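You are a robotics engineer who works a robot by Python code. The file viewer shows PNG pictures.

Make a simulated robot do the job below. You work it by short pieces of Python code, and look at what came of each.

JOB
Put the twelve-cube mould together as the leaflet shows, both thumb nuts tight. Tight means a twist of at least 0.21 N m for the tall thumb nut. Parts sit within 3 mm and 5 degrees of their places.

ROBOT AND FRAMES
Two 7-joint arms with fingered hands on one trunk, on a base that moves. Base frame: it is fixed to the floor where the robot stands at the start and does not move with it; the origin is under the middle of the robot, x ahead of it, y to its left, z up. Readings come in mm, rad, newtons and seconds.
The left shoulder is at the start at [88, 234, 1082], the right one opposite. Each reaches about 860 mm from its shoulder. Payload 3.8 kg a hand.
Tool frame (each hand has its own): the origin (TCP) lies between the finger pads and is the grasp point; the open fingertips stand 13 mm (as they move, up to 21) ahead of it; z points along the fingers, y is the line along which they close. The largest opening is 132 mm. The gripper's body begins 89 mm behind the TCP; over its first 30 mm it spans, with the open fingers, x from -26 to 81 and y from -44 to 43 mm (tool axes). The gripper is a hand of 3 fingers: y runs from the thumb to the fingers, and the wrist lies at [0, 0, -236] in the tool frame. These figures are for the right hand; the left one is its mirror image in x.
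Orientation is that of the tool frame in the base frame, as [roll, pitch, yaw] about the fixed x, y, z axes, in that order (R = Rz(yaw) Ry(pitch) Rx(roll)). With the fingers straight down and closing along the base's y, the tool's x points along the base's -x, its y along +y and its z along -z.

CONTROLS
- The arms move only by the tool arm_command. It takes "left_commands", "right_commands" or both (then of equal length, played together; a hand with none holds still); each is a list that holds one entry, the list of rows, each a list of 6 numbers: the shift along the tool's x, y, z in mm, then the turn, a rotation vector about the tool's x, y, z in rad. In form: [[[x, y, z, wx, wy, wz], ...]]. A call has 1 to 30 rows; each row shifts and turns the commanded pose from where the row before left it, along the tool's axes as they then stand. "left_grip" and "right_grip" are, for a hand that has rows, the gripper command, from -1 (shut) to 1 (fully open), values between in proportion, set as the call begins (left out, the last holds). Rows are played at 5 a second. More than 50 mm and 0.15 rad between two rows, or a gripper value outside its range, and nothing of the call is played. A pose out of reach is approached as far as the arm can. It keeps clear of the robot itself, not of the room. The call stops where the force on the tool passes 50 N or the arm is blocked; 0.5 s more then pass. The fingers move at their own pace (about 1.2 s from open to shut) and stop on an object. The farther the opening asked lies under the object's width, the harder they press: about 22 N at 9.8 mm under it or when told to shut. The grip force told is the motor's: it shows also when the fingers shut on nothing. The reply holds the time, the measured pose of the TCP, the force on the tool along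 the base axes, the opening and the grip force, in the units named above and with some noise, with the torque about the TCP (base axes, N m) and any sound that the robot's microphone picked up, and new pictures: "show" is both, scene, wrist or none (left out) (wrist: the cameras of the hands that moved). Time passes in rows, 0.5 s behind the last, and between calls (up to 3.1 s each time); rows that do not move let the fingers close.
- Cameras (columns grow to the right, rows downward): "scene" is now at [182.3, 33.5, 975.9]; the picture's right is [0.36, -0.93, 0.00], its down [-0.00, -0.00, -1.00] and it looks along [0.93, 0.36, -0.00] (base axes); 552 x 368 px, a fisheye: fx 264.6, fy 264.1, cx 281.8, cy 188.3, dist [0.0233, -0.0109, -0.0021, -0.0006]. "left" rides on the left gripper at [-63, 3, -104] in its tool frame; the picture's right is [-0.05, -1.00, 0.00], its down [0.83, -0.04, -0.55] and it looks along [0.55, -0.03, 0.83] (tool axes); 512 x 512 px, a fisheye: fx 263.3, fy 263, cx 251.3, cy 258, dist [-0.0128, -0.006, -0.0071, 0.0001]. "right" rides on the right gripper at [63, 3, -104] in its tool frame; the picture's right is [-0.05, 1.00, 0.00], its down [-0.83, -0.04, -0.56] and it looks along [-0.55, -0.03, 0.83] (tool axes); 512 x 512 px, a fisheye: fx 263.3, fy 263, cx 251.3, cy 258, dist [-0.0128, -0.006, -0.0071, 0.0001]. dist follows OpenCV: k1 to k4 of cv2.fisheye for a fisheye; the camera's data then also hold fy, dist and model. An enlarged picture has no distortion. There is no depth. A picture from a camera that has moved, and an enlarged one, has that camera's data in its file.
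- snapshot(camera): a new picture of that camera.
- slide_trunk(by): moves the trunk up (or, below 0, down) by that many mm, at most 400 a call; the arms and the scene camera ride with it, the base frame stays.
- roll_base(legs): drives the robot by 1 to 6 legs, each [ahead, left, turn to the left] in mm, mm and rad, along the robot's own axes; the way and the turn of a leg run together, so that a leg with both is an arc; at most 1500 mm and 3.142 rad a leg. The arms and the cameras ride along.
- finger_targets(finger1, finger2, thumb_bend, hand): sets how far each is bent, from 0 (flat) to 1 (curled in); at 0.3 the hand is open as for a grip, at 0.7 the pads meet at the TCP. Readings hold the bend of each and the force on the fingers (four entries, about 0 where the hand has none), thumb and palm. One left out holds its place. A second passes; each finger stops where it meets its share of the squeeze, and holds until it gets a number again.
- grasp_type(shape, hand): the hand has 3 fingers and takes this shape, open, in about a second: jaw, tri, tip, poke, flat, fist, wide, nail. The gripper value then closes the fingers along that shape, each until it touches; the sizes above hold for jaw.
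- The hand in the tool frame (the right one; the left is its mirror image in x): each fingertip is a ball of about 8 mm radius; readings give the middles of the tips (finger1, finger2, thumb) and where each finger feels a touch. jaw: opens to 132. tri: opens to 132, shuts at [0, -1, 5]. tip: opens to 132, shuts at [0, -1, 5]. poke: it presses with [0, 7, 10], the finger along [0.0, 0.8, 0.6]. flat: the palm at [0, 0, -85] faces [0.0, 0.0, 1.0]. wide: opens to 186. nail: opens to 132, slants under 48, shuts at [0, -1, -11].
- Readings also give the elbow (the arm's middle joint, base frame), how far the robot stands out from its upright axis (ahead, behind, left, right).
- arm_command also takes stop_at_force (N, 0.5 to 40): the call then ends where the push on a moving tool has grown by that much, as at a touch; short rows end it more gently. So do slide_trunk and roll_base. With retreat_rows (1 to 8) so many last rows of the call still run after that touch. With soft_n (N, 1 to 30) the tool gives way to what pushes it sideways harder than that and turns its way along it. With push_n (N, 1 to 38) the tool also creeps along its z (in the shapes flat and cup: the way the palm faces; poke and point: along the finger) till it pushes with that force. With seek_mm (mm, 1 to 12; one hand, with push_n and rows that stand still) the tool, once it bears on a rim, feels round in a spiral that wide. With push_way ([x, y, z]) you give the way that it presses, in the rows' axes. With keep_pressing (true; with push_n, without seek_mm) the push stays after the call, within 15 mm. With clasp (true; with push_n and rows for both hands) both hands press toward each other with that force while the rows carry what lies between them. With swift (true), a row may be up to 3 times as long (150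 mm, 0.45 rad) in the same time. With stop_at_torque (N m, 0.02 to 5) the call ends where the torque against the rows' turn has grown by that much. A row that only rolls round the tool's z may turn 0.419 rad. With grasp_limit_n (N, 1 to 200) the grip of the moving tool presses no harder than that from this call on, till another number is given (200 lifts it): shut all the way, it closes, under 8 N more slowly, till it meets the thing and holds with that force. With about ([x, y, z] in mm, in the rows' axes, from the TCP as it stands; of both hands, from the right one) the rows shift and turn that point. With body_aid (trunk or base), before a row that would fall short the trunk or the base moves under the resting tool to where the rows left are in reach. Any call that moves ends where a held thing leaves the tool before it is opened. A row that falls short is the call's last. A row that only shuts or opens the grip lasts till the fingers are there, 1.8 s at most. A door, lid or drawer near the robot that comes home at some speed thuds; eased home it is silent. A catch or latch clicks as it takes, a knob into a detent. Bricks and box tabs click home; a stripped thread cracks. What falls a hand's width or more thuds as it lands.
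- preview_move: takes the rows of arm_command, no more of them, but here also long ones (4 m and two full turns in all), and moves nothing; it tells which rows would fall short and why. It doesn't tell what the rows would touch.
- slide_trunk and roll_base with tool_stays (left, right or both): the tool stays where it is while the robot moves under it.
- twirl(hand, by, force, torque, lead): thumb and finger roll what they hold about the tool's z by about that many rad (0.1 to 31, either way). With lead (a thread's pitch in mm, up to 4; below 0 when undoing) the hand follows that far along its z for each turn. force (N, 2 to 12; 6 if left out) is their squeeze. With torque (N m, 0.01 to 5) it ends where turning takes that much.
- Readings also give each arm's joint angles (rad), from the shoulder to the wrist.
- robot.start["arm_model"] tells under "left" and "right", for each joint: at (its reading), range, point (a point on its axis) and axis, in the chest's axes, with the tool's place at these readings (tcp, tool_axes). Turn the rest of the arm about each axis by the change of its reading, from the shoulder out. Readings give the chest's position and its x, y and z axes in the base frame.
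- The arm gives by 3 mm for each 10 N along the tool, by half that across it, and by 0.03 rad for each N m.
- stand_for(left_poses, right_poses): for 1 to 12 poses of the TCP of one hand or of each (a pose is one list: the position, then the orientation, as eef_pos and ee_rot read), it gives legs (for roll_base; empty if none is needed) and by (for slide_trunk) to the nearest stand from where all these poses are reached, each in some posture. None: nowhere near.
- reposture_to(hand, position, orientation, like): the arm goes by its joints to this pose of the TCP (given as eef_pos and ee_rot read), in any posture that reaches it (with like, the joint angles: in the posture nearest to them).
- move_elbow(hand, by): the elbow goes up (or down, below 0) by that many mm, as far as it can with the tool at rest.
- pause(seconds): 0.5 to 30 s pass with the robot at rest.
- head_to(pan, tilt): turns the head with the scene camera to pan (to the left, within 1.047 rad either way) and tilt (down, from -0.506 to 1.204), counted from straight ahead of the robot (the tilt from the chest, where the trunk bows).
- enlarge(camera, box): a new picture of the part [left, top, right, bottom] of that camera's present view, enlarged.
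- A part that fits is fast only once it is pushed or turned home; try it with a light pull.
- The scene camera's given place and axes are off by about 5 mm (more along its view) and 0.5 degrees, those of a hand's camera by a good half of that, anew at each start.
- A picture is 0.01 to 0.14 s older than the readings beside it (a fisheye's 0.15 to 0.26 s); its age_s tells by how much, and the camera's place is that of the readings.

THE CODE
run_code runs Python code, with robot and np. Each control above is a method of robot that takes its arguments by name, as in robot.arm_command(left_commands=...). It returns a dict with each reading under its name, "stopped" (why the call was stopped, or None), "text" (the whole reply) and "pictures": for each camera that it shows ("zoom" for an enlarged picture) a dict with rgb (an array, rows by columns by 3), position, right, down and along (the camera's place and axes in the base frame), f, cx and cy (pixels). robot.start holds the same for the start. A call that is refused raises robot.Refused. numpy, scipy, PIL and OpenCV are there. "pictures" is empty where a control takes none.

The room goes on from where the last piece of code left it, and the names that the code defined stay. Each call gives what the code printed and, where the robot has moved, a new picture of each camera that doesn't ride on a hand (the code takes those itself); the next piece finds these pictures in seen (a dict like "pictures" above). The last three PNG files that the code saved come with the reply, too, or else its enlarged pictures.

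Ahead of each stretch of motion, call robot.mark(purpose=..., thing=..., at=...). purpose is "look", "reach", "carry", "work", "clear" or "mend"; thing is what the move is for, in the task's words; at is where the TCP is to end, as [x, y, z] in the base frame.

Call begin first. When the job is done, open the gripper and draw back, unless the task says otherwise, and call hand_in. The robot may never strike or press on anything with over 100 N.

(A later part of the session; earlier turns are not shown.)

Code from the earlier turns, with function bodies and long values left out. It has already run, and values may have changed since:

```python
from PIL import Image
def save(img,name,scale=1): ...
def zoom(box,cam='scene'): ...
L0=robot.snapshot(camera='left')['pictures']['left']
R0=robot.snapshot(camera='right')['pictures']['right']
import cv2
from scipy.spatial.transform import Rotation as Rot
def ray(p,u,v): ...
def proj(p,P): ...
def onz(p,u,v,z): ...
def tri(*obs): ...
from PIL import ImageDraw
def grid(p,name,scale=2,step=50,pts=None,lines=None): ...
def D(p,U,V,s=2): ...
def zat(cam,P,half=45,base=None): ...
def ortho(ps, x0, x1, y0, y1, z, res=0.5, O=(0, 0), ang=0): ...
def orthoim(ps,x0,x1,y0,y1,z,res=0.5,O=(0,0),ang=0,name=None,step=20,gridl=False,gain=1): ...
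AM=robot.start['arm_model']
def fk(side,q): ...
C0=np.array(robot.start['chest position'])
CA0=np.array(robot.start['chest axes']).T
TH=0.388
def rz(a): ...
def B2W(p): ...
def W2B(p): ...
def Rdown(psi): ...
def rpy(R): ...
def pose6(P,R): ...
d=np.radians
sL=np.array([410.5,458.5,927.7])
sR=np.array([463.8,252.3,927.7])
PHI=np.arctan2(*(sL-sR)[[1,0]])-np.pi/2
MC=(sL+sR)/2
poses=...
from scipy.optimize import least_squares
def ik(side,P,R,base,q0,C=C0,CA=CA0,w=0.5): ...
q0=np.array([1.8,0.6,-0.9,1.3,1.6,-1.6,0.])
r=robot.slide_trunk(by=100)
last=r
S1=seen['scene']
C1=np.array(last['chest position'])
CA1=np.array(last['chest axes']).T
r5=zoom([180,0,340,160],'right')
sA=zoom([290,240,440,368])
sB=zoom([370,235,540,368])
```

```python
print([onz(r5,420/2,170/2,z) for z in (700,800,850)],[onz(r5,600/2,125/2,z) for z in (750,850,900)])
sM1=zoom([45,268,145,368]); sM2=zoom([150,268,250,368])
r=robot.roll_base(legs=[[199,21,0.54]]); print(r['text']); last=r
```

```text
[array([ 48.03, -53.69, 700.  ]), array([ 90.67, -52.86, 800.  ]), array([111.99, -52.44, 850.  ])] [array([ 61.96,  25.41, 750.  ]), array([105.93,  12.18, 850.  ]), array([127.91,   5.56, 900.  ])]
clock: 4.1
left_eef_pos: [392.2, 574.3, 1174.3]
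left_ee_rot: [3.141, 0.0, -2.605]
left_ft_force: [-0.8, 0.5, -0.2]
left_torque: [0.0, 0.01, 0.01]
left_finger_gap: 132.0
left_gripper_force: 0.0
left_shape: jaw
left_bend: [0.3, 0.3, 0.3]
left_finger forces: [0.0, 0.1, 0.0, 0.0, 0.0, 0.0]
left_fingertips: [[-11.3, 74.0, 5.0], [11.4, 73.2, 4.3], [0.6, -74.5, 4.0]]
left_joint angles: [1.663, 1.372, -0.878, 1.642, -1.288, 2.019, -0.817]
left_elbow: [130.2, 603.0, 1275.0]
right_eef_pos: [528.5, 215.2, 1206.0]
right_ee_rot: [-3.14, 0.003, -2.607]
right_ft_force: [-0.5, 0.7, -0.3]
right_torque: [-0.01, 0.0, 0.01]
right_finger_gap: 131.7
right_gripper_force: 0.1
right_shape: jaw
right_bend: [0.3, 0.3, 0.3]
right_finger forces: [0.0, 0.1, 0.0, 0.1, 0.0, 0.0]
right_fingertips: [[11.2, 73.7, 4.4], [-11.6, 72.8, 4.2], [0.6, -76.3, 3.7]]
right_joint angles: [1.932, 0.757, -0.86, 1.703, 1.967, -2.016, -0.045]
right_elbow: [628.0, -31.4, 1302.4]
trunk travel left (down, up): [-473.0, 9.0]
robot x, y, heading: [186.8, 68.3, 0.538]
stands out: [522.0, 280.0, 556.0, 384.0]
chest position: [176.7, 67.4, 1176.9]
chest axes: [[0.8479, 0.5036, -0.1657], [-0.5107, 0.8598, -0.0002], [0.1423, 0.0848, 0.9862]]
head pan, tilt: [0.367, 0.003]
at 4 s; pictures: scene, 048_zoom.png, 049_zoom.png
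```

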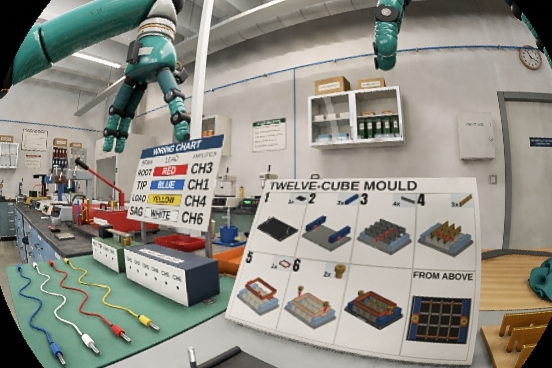

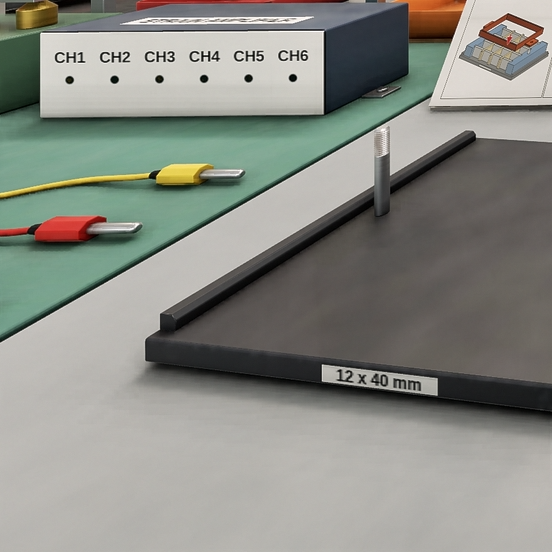

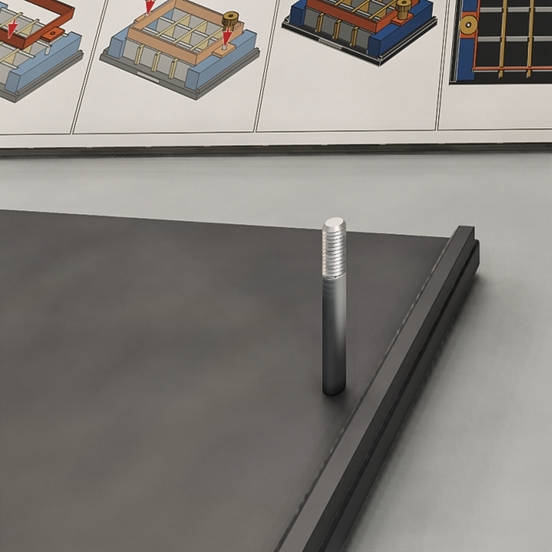

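```python
robot.mark(purpose='look',thing='mould base and parts tray',at=last['right_eef_pos'])
r=robot.head_to(pan=-0.05,tilt=0.62); last=r; S2=r['pictures']['scene']; print({k:v for k,v in S2.items() if k!='rgb'}); print(r['head pan, tilt'],r['right_eef_pos'],r['left_eef_pos'])
grid(S2,'a.png',pts=[sL,sR])
R1=robot.snapshot(camera='right')['pictures']['right']; L1=robot.snapshot(camera='left')['pictures']['left']
grid(R1,'b.png',pts=[sL,sR]); grid(L1,'c.png',pts=[sL,sR])
```

```text
{'position': array([ 358.6,  169.7, 1045.6]), 'right': array([ 0.47, -0.88,  0.  ]), 'down': array([-0.51, -0.27, -0.81]), 'along': array([ 0.72,  0.38, -0.58]), 'f': 264.6, 'cx': 281.8, 'cy': 188.3, 'fy': 264.1, 'dist': array([ 0.02, -0.01, -0.  , -0.  ]), 'model': 'fisheye', 'age_s': 0.207}
[-0.051, 0.62] [528.3, 215.0, 1206.3] [391.9, 574.0, 1174.8]
at 5 s; pictures: scene, a.png, b.png, c.png
```

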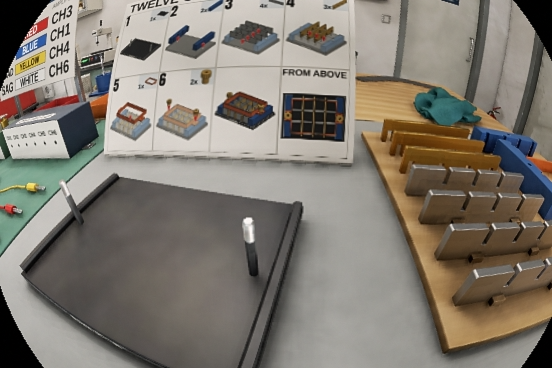

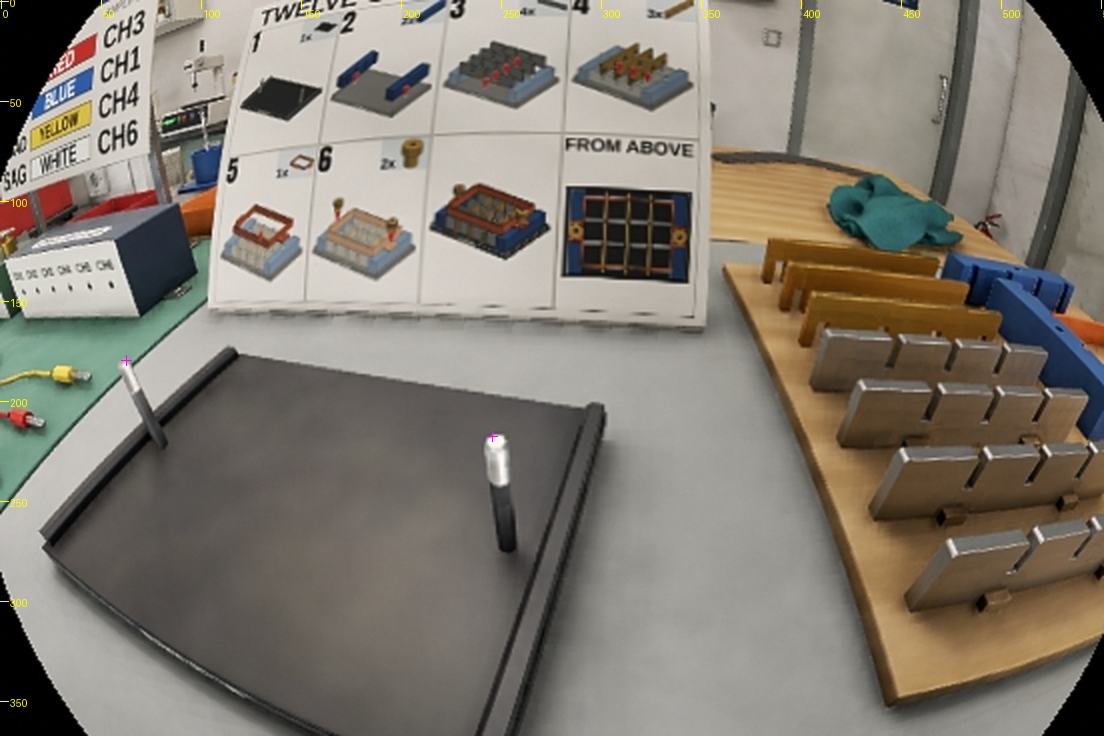

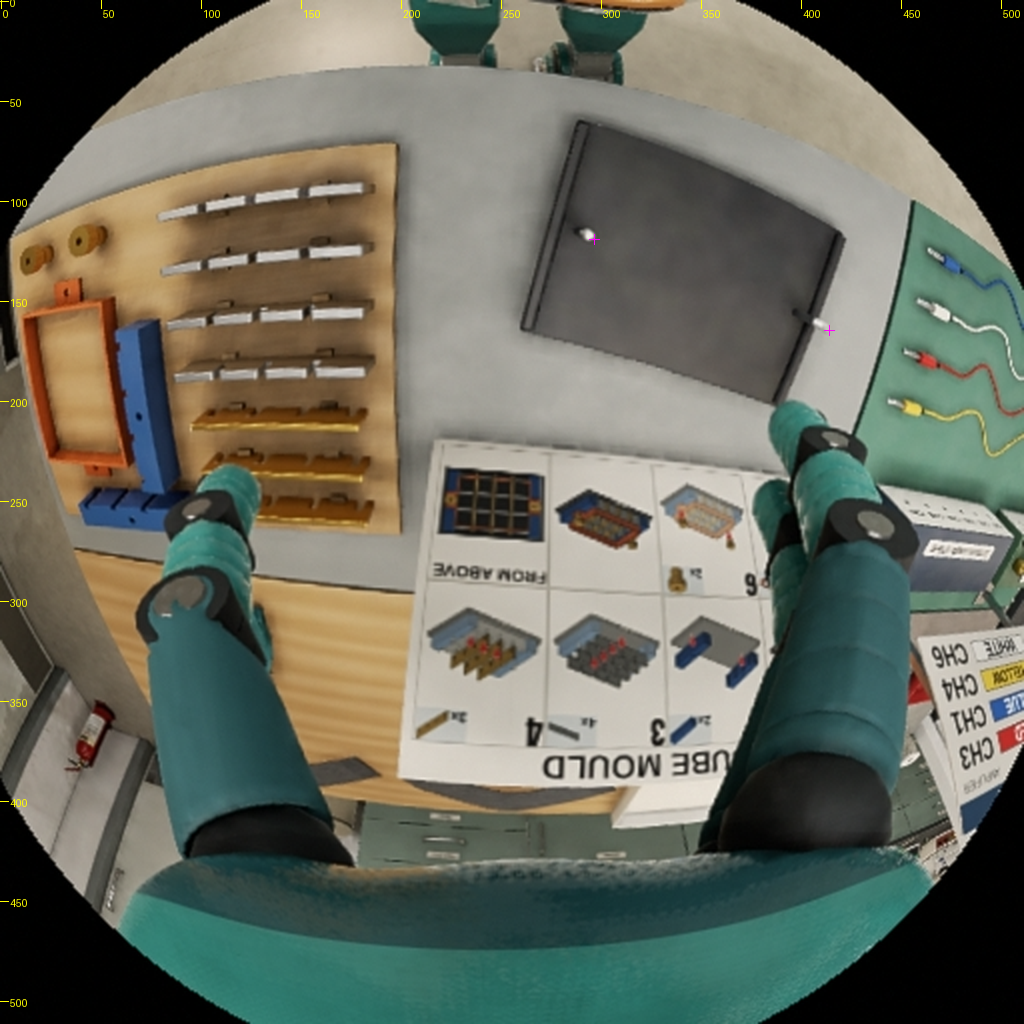

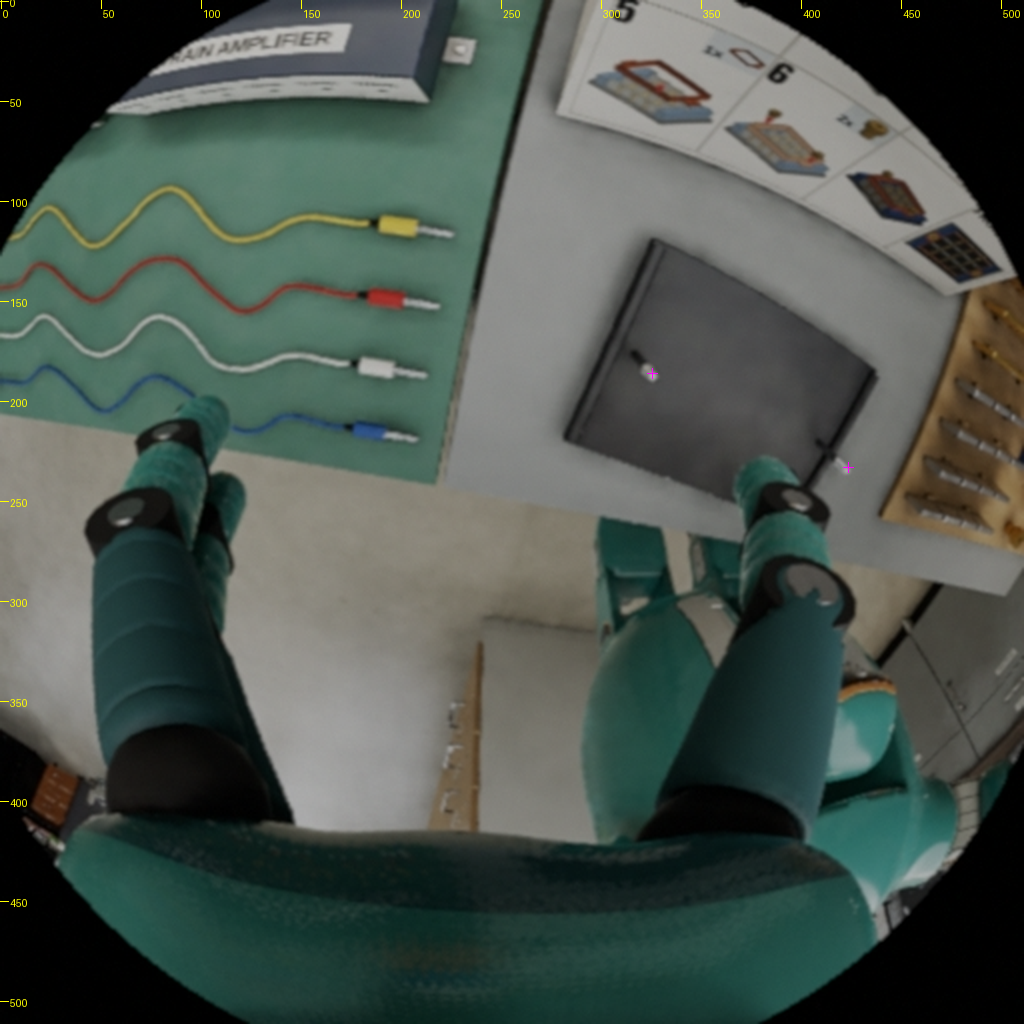

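```python
def Rof(r,side='right'): return Rot.from_euler('xyz',r[side+'_ee_rot']).as_matrix()
def Pof(r,side='right'): return np.array(r[side+'_eef_pos'])
for rr,p in ((robot.start,R0),(last,R1)):
    R=Rof(rr); print(R.T@(p['position']-Pof(rr)),100*R.T@p['along'],100*R.T@p['right'])
for rr,p in ((robot.start,L0),(last,L1)):
    R=Rof(rr,'left'); print(R.T@(p['position']-Pof(rr,'left')),100*R.T@p['along'],100*R.T@p['right'])
tilesR1=[zoom([u,v,u+80,v+80],'right') for u in (0,45,90,135) for v in (60,110,160,205)]
orthoim(tilesR1,440,900,-580,-80,906.6,0.45,ang=TH,name='a.png',gridl=True)
tilesM1=[zoom([u,v,u+80,v+80],'right') for u in (245,300,355) for v in (45,95,140)]
orthoim(tilesM1,-120,120,-160,160,870.8,0.3,O=MC[:2],ang=PHI,name='b.png',gridl=True,gain=1.6)
```

```text
[  62.51    2.24 -106.1 ] [-55.54  -2.76  83.12] [-5.01 99.88 -0.02]
[  61.17    2.77 -103.89] [-55.46  -2.89  83.16] [-5.31 99.86 -0.06]
[ -62.09    4.08 -103.06] [55.3  -3.08 83.26] [ -5.53 -99.85  -0.02]
[ -63.17    3.56 -105.8 ] [55.34 -2.93 83.24] [ -5.16 -99.87  -0.09]
at 5 s; pictures: a.png, b.png
```

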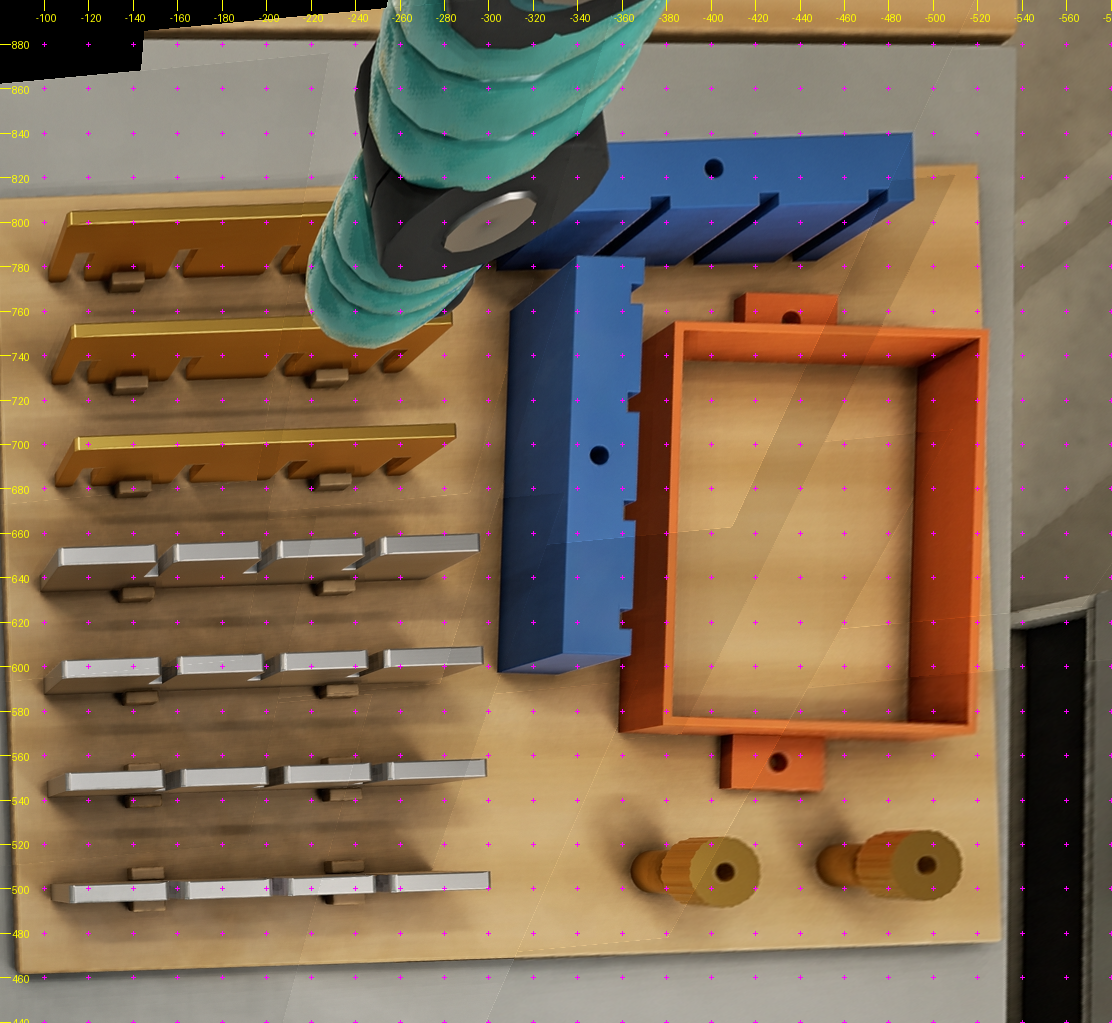

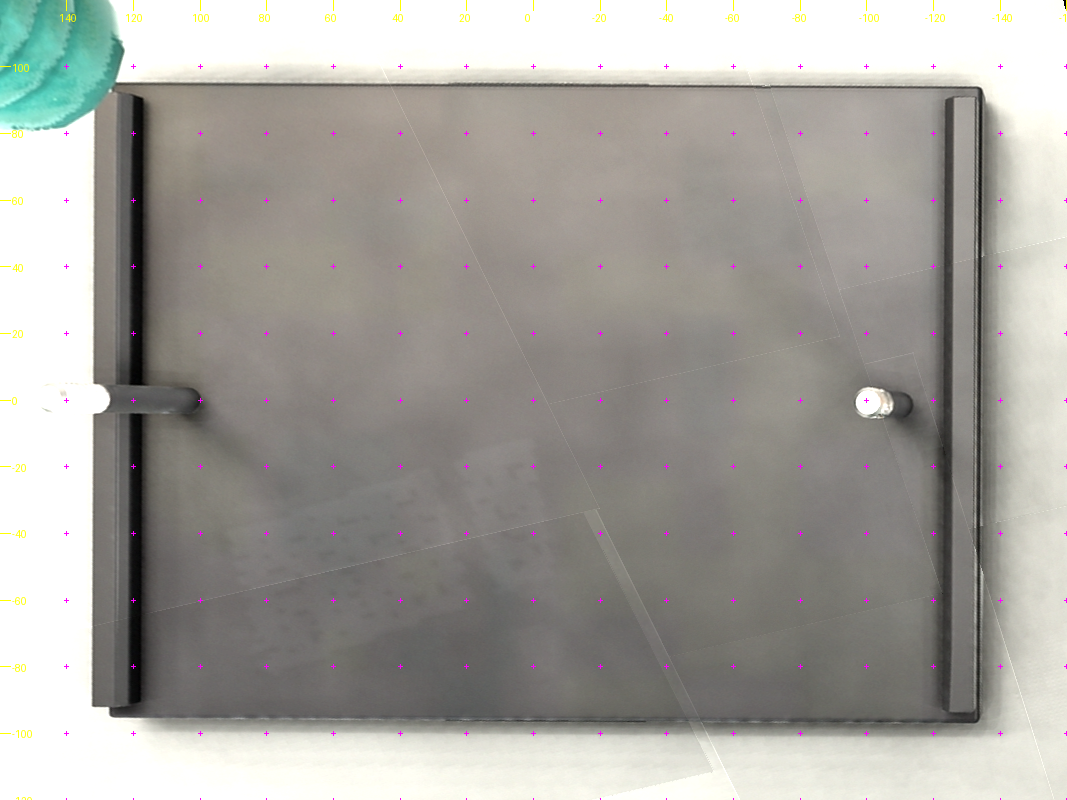

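```python
from scipy.interpolate import PchipInterpolator, CubicSpline
def psi_of(R): return np.arctan2(R[1,1],R[0,1])
CMD={s:[Pof(last,s),Rdown(0.538+np.pi/2-0.002)] for s in ('left','right')}
def rows_from(P0,R0_,plist):
    rows=[];P,R=np.array(P0,float),R0_
    for Pn,Rn in plist:
        rows.append([float(v) for v in np.r_[R.T@(np.array(Pn)-P),Rot.from_matrix(R.T@Rn).as_rotvec()]]); P,R=np.array(Pn,float),Rn
    return rows
def prev(plist,side='right'):
    rows=rows_from(*CMD[side],plist)
    r=robot.preview_move(**{side+'_commands':[rows]}); return r['text']
def Bp(x,y,z): return B2W([x,y,z])
TRAY=TH+d(1.3)
print('bar1->L',prev([(Bp(697,-349,1000),Rdown(TRAY+d(90))),(Bp(697,-349,893),Rdown(TRAY+d(90))),(Bp(697,-349,970),Rdown(TRAY+d(90))),(sR+[0,0,50],Rdown(PHI+d(90))),(sL+[0,0,50],Rdown(PHI+d(90))),(sL+[0,0,-30],Rdown(PHI+d(90)))]))
print('bar2->R',prev([(Bp(750,-349,1000),Rdown(TRAY+d(120))),(Bp(826,-401,960),Rdown(TRAY+d(180))),(Bp(826,-401,893),Rdown(TRAY+d(180))),(Bp(826,-401,970),Rdown(TRAY+d(180))),(sR+[0,0,50],Rdown(PHI+d(90))),(sR+[0,0,-30],Rdown(PHI+d(90)))]))
print('bar2 alt',prev([(Bp(750,-349,1000),Rdown(TRAY+d(60))),(Bp(826,-401,960),Rdown(TRAY+d(0))),(Bp(826,-401,893),Rdown(TRAY)),(Bp(826,-401,970),Rdown(TRAY)),(sR+[0,0,50],Rdown(PHI+d(90))),(sR+[0,0,-30],Rdown(PHI+d(90)))]))
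mx=np.array([np.cos(PHI),np.sin(PHI),0]); my=np.array([-np.sin(PHI),np.cos(PHI),0])
def Mp(x,y,z): return np.array([MC[0],MC[1],0])+x*mx+y*my+[0,0,z]
print('g',prev([(Bp(500,-205,1000),Rdown(TRAY+d(0))),(Bp(500,-205,895),Rdown(TRAY)),(Bp(550,-205,895),Rdown(TRAY)),(Bp(550,-205,960),Rdown(TRAY)),(Mp(-72,0,960),Rdown(PHI)),(Mp(-72,0,900),Rdown(PHI))]))
print('left',prev([(Bp(560,470,1030),Rdown(PHI+d(180)))],'left'))
```

```text
bar1->L every row is in reach
right fingertips at the last pose, as now bent (base frame): [[382.0, 528.0, 892.0], [405.0, 534.0, 892.0], [431.0, 387.0, 893.0]]
bar2->R every row is in reach
right fingertips at the last pose, as now bent (base frame): [[435.0, 322.0, 892.0], [458.0, 327.0, 892.0], [483.0, 180.0, 893.0]]
bar2 alt every row is in reach
right fingertips at the last pose, as now bent (base frame): [[435.0, 322.0, 892.0], [458.0, 327.0, 892.0], [483.0, 180.0, 893.0]]
g right hand would fall short: row 2 (row 2: joint 4, 6 at its end (1 is at the shoulder); short by 105.0 mm and 0.0 rad; another posture of the arm reaches the last pose; with body_aid the robot looks for a place from which the rows are in reach)
right fingertips at the last pose, as now bent (base frame): [[438.0, 368.0, 894.0], [443.0, 345.0, 894.0], [296.0, 320.0, 895.0]]
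left every row is in reach
left fingertips at the last pose, as now bent (base frame): [[266.0, 640.0, 1025.0], [273.0, 617.0, 1025.0], [414.0, 666.0, 1026.0]]
at 5 s; pictures: scene
```

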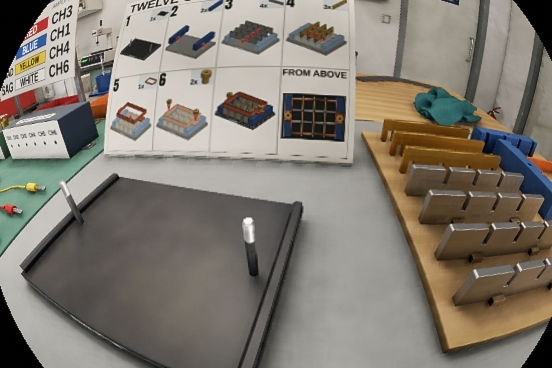

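```python
def decomp(R,near=None):
    # R = Exp(tilt_world) @ Rdown(psi)
    z=R[:,2]; ax=np.cross([0,0,-1.],z); s=np.linalg.norm(ax)
    t=ax/s*np.arcsin(min(1,s)) if s>1e-12 else np.zeros(3)
    Rr=Rot.from_rotvec(-t).as_matrix()@R; ps=psi_of(Rr)
    if near is not None: ps+=2*np.pi*np.round((near-ps)/(2*np.pi))
    return ps,t[:2]
def comp(psi,t=(0,0)): return Rot.from_rotvec([t[0],t[1],0]).as_matrix()@Rdown(psi)
PSI={s:decomp(CMD[s][1])[0] for s in CMD}
def plan(side,wps,v=38,w=0.125,ease=3,n=None):
    P0,R0_=CMD[side]; ps0,t0=decomp(R0_,PSI[side])
    K=[np.r_[P0,ps0,t0]]
    for wp in wps:
        K.append(np.r_[wp[0],wp[1] if len(wp)>1 and wp[1] is not None else K[-1][3],wp[2] if len(wp)>2 and wp[2] is not None else K[-1][4:]])
    K=np.array(K); vs=[(wp[3] if len(wp)>3 else v) for wp in wps]
    seg=[max(np.linalg.norm(b[:3]-a[:3])/vv,np.linalg.norm(b[3:]-a[3:])/w,1e-3) for a,b,vv in zip(K[:-1],K[1:],vs)]
    s=np.r_[0,np.cumsum(seg)]; f=PchipInterpolator(s,K) if len(K)>2 else (lambda t: K[0]+np.outer(t/s[-1],K[1]-K[0]))
    N=n or int(np.ceil(s[-1]+ease))
    while True:
        i=np.arange(N)+.5; vel=np.minimum(1,np.minimum(i,N-i)/max(ease,1e-6)); t=np.cumsum(vel)/vel.sum()*s[-1]
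        Q=f(t); pl=[(q[:3],comp(q[3],q[4:])) for q in Q]; rows=np.array(rows_from(P0,R0_,pl))
        if np.linalg.norm(rows[:,:3],axis=1).max()<48 and np.linalg.norm(rows[:,3:],axis=1).max()<0.147: break
        N+=1
    return pl,rows.tolist(),Q[-1][3]
def brief(r,side='right'):
    ps,t=decomp(Rof(r,side),PSI[side])
    print(side,'t',r['clock'],'stop',r['stopped'],'P',Pof(r,side),'dP',Pof(r,side)-CMD[side][0],'psi %.2f'%np.degrees(ps),'tilt',t*1000,'F',r[side+'_ft_force'],'T',r[side+'_torque'],'gap',r[side+'_finger_gap'],'gf',r[side+'_gripper_force'])
    print('   ff',r[side+'_finger forces'],'tips',r[side+'_fingertips'],'q',r[side+'_joint angles'],'trunk',r['trunk travel left (down, up)'])
    known=('clock','left_','right_','trunk','robot x','stands','chest','head')
    for l in r['text'].split('\n'):
        if not l.startswith(known) or 'touch' in l: print('   >',l)
def G(gap): return float(np.clip(gap/66-1,-1,1))
def go(wps,side='right',grip=None,other=None,check=True,v=38,w=0.125,ease=3,tail=0,quiet=False,**kw):
    global last
    pl,rows,pe=plan(side,wps,v,w,ease); o='left' if side=='right' else 'right'
    if other:
        pl2,rows2,pe2=plan(o,other,v,w,ease,n=len(rows))
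        if len(rows2)>len(rows): pl,rows,pe=plan(side,wps,v,w,ease,n=len(rows2))
    rows=rows+[[0.]*6]*tail
    if other: rows2=rows2+[[0.]*6]*tail
    if check and len(rows)<=30:
        a={side+'_commands':[rows]}
        if other: a[o+'_commands']=[rows2]
        t=robot.preview_move(**a)['text']
        if 'every row is in reach' not in t: print('PREVIEW',t); return None
    assert len(rows)<=30, len(rows)
    a={side+'_commands':[rows]}
    if other: a[o+'_commands']=[rows2]
    if grip is not None: a[side+'_grip']=grip
    r=robot.arm_command(**a,**kw); last=r
    CMD[side]=[np.array(pl[-1][0]),pl[-1][1]]; PSI[side]=pe
    if other: CMD[o]=[np.array(pl2[-1][0]),pl2[-1][1]]; PSI[o]=pe2
    if not quiet: print('rows',len(rows)); brief(r,side)
    if other: brief(r,o)
    return r
print('leaflet',W2B(tri(D(R1,435,442),D(S2,706,327))[0]),W2B(tri(D(R1,400,776),D(S1,278*2,183*2))[0]))
robot.mark(purpose='reach',thing='first blue side bar',at=[float(v) for v in Bp(698,-348,897)])
r=go([(Bp(660,-230,1080),TRAY+d(93)),(Bp(698,-348,965),TRAY+d(90))],grip=G(54),other=[(Bp(560,470,1030),PHI+d(180))])
```

```text
leaflet [732.54 -50.92 857.12] [ 886.99  -49.97 1116.76]
rows 15
right t 8.8 stop None P [778.8 -59.3 964.9] dP [ 1.02 -1.25 -0.1 ] psi 113.64 tilt [ 4.09 -0.39] F [-0.6, -0.5, -0.5] T [-0.02, -0.03, -0.01] gap 54.5 gf 0.0
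   ff [0.0, 0.0, 0.1, 0.0, 0.0, 0.0] tips [[12.6, 34.2, 5.3], [-11.3, 34.4, 5.6], [0.3, -36.3, 3.4]] q [1.44, 1.578, -1.318, 1.742, 1.744, -1.407, -0.965] trunk [-473.0, 9.0]
   > left joints allow a turn about the tool's z of: [3.142, -2.793]
   > right joints allow a turn about the tool's z of: [3.84, -1.92]
left t 8.8 stop None P [ 340.7  646.2 1028.1] dP [ 0.14 -0.73 -1.9 ] psi 194.66 tilt [-4.02 -0.44] F [-0.3, 0.5, 0.3] T [0.04, -0.01, -0.04] gap 132.0 gf 0.0
   ff [0.1, 0.0, 0.1, 0.0, 0.1, 0.0] tips [[-11.3, 74.0, 5.0], [11.4, 73.2, 4.3], [0.6, -74.5, 4.0]] q [1.461, 1.637, -1.161, 1.772, -1.34, 1.581, 0.211] trunk [-473.0, 9.0]
   > left joints allow a turn about the tool's z of: [3.142, -2.793]
   > right joints allow a turn about the tool's z of: [3.84, -1.92]
at 9 s; pictures: scene
```

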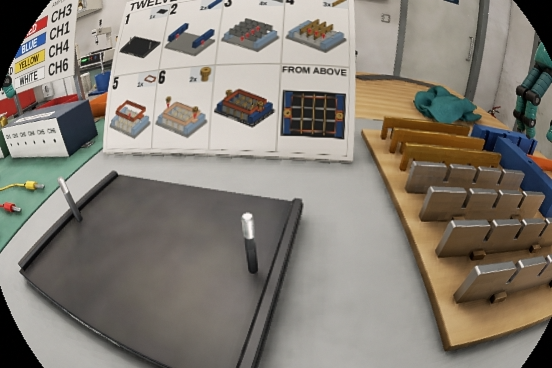

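```python
def snap(c): return robot.snapshot(camera=c)['pictures'][c]
R2=snap('right'); L2=snap('left'); S3=snap('scene'); rd2=last
print(S2['position'],S3['position'],S2['along']*100,S3['along']*100,last['chest position'],last['robot x, y, heading'])
R=Rof(last); print(R.T@(R2['position']-Pof(last)),100*R.T@R2['along'],100*R.T@R2['right'])
grid(R2,'a.png'); grid(L2,'b.png',pts=[sL,sR])
tilesR2=[zoom([u,v,u+130,v+130],'right') for u in (20,110,200,290) for v in (20,110,200,290)]
orthoim(tilesR2,560,860,-520,-220,906.6,0.3,ang=TH,name='c.png',gridl=True)
```

```text
[ 358.6  169.7 1045.6] [ 358.5  169.6 1042.4] [ 72.04  37.97 -58.04] [ 72.04  37.97 -58.04] [179.2, 68.7, 1175.1] [187.0, 68.4, 0.538]
[  62.74    3.69 -103.91] [-55.53  -2.92  83.12] [-5.25 99.85 -0.  ]
at 9 s; pictures: a.png, b.png, c.png
```

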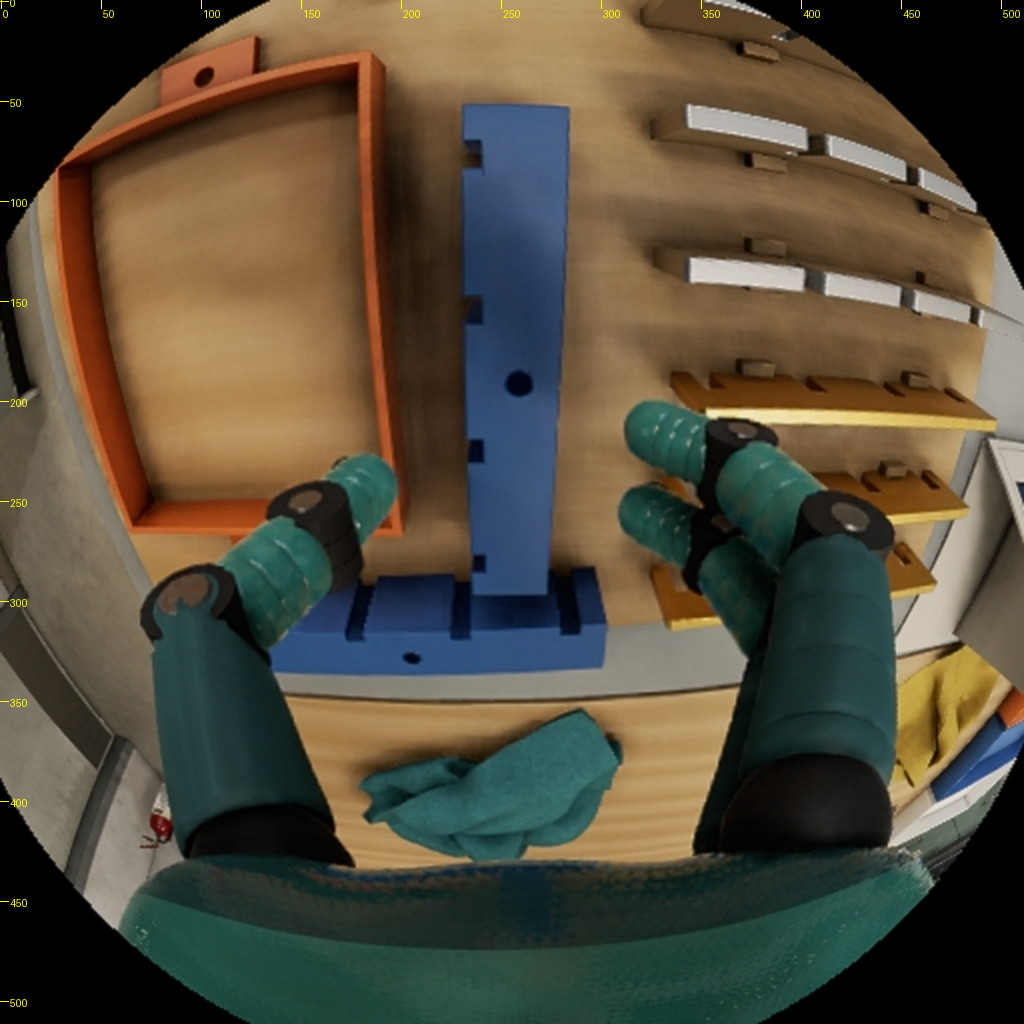

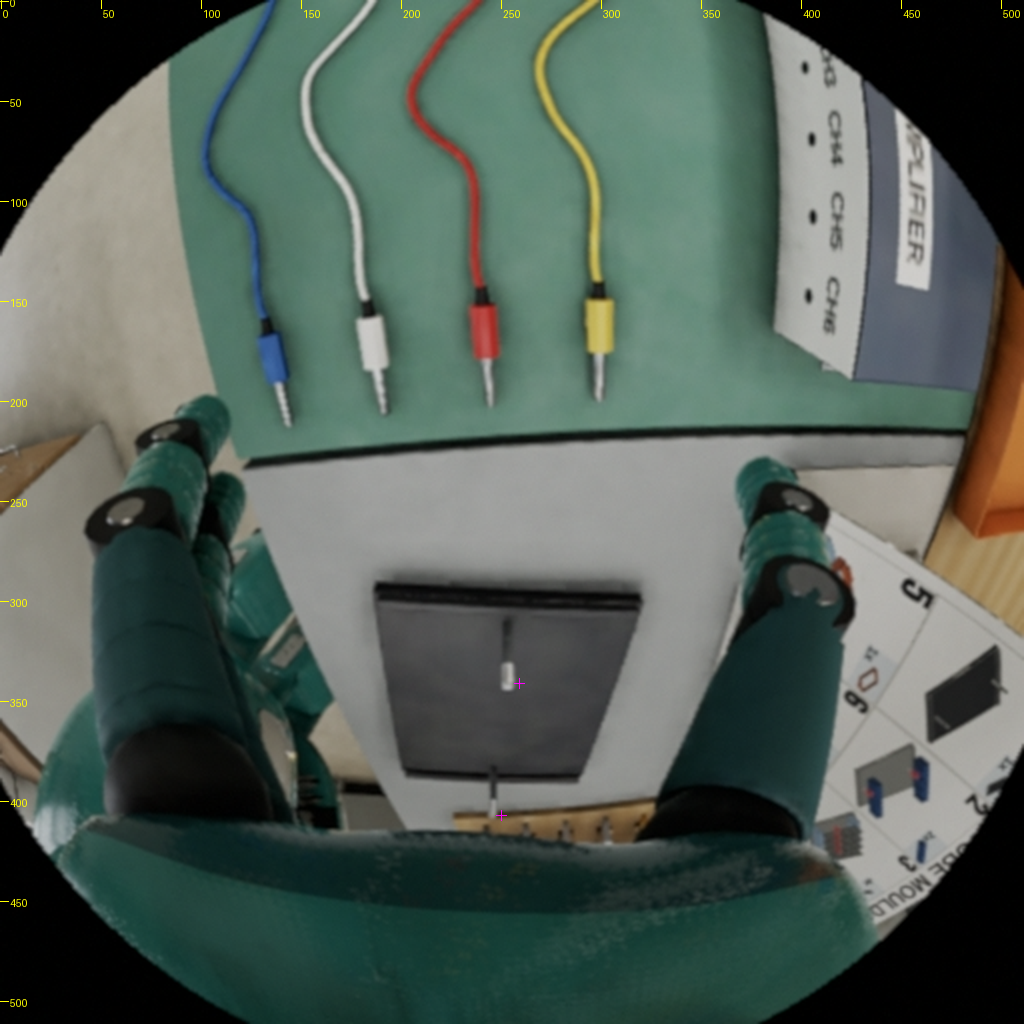

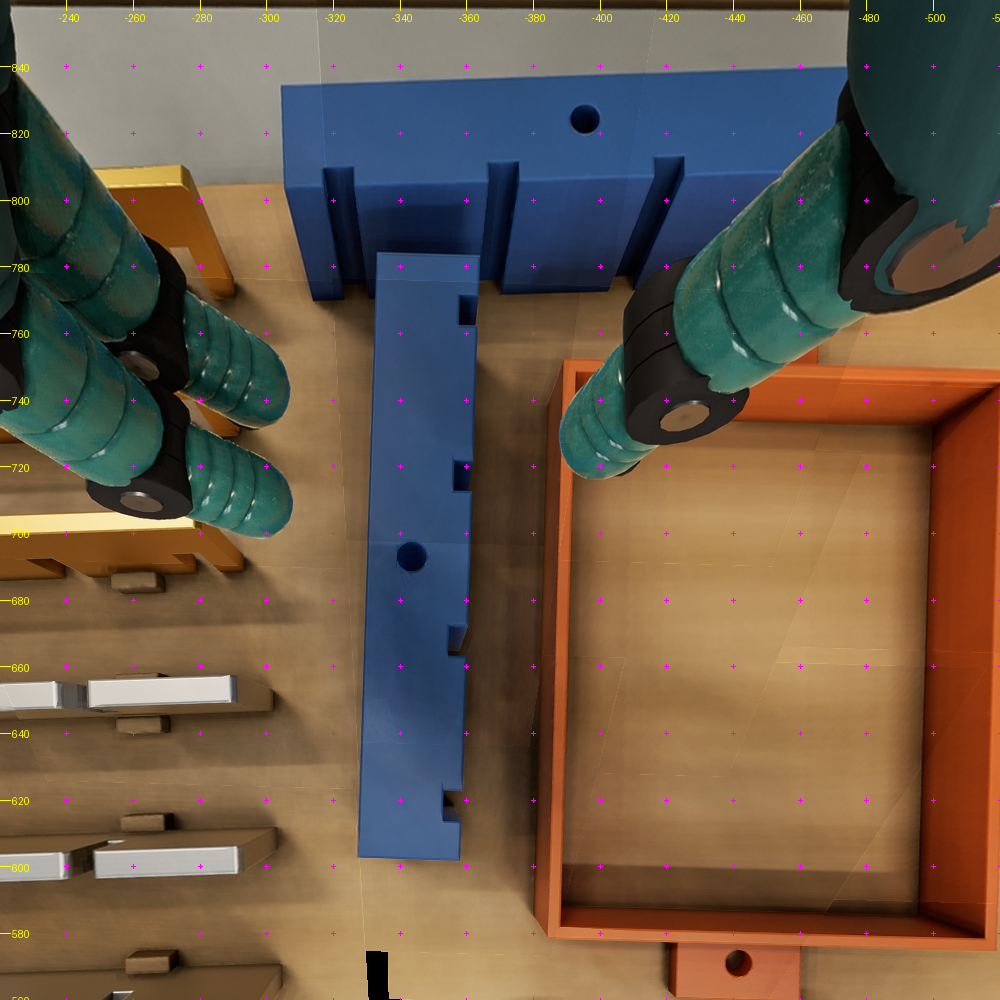

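```python
def toolcam(p,rd=None,side='right'):
    # picture with the nominal mount in the tool frame
    q=dict(p); q.update(MOUNT[side]); return q
def orth(al,rt):
    al=np.array(al,float);al/=np.linalg.norm(al); rt=np.array(rt,float); rt-=al*(rt@al); rt/=np.linalg.norm(rt); return dict(along=al,right=rt,down=np.cross(al,rt))
MOUNT={'right':dict(position=np.array([62.6,3,-104.3]),**orth([-.5551,-.0286,.8313],[-.0519,.9986,0])),
       'left':dict(position=np.array([-62.6,3.3,-104.3]),**orth([.5532,-.03,.8325],[-.0534,-.9986,0]))}
zf=zoom([150,160,370,380],'right'); q=toolcam(zf)
def circ(C,r,n,N=24):
    n=np.array(n,float)/np.linalg.norm(n); a=np.cross(n,[0.3,0.5,0.81]); a/=np.linalg.norm(a); b=np.cross(n,a)
    P=[np.array(C)+r*(np.cos(t)*a+np.sin(t)*b) for t in np.linspace(0,2*np.pi,N+1)]
    return list(zip(P[:-1],P[1:]))
ln=[]
for T in last['right_fingertips']: ln+=circ(T,8,np.array(T)-q['position'])
grid(q,'a.png',lines=ln)
def planeim(ps,O,ex,ey,u0,u1,v0,v1,res,step=10,name=None,gain=1):
    us=np.arange(u0,u1,res); vs=np.arange(v0,v1,res); U,V=np.meshgrid(us,vs)
    P=np.array(O,float)+U[...,None]*np.array(ex,float)+V[...,None]*np.array(ey,float)
    out=np.zeros(U.shape+(3,),np.uint8)
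    for p in ps:
        uv=proj(p,P).astype(np.float32); H,W=p['rgb'].shape[:2]
        ok=(uv[...,0]>=1)&(uv[...,0]<W-2)&(uv[...,1]>=1)&(uv[...,1]<H-2)&((P-p['position'])@p['along']>0)
        out[ok]=cv2.remap(p['rgb'],uv[...,0],uv[...,1],cv2.INTER_CUBIC)[ok]
    if gain!=1: out=np.clip(out*float(gain),0,255).astype(np.uint8)
    if name is None: return out
    im=Image.fromarray(out); dd=ImageDraw.Draw(im)
    for u in np.arange(np.ceil(u0/step)*step,u1,step):
        dd.text(((u-u0)/res-6,2),'%g'%u,fill=(255,255,0))
        for v in np.arange(np.ceil(v0/step)*step,v1,step):
            a,b=(u-u0)/res,(v-v0)/res; dd.line([(a-2,b),(a+2,b)],fill=(255,0,255)); dd.line([(a,b-2),(a,b+2)],fill=(255,0,255))
    for v in np.arange(np.ceil(v0/step)*step,v1,step): dd.text((2,(v-v0)/res-5),'%g'%v,fill=(255,255,0))
    if name: im.save(name)
    return im
planeim([toolcam(R2)],[23,0,0],[0,1,0],[0,0,1],-100,100,-100,30,0.2,name='b.png')
zs=zoom([470,0,552,110]); grid(zs,'c.png')
```

```text
at 9 s; pictures: a.png, b.png, c.png
```

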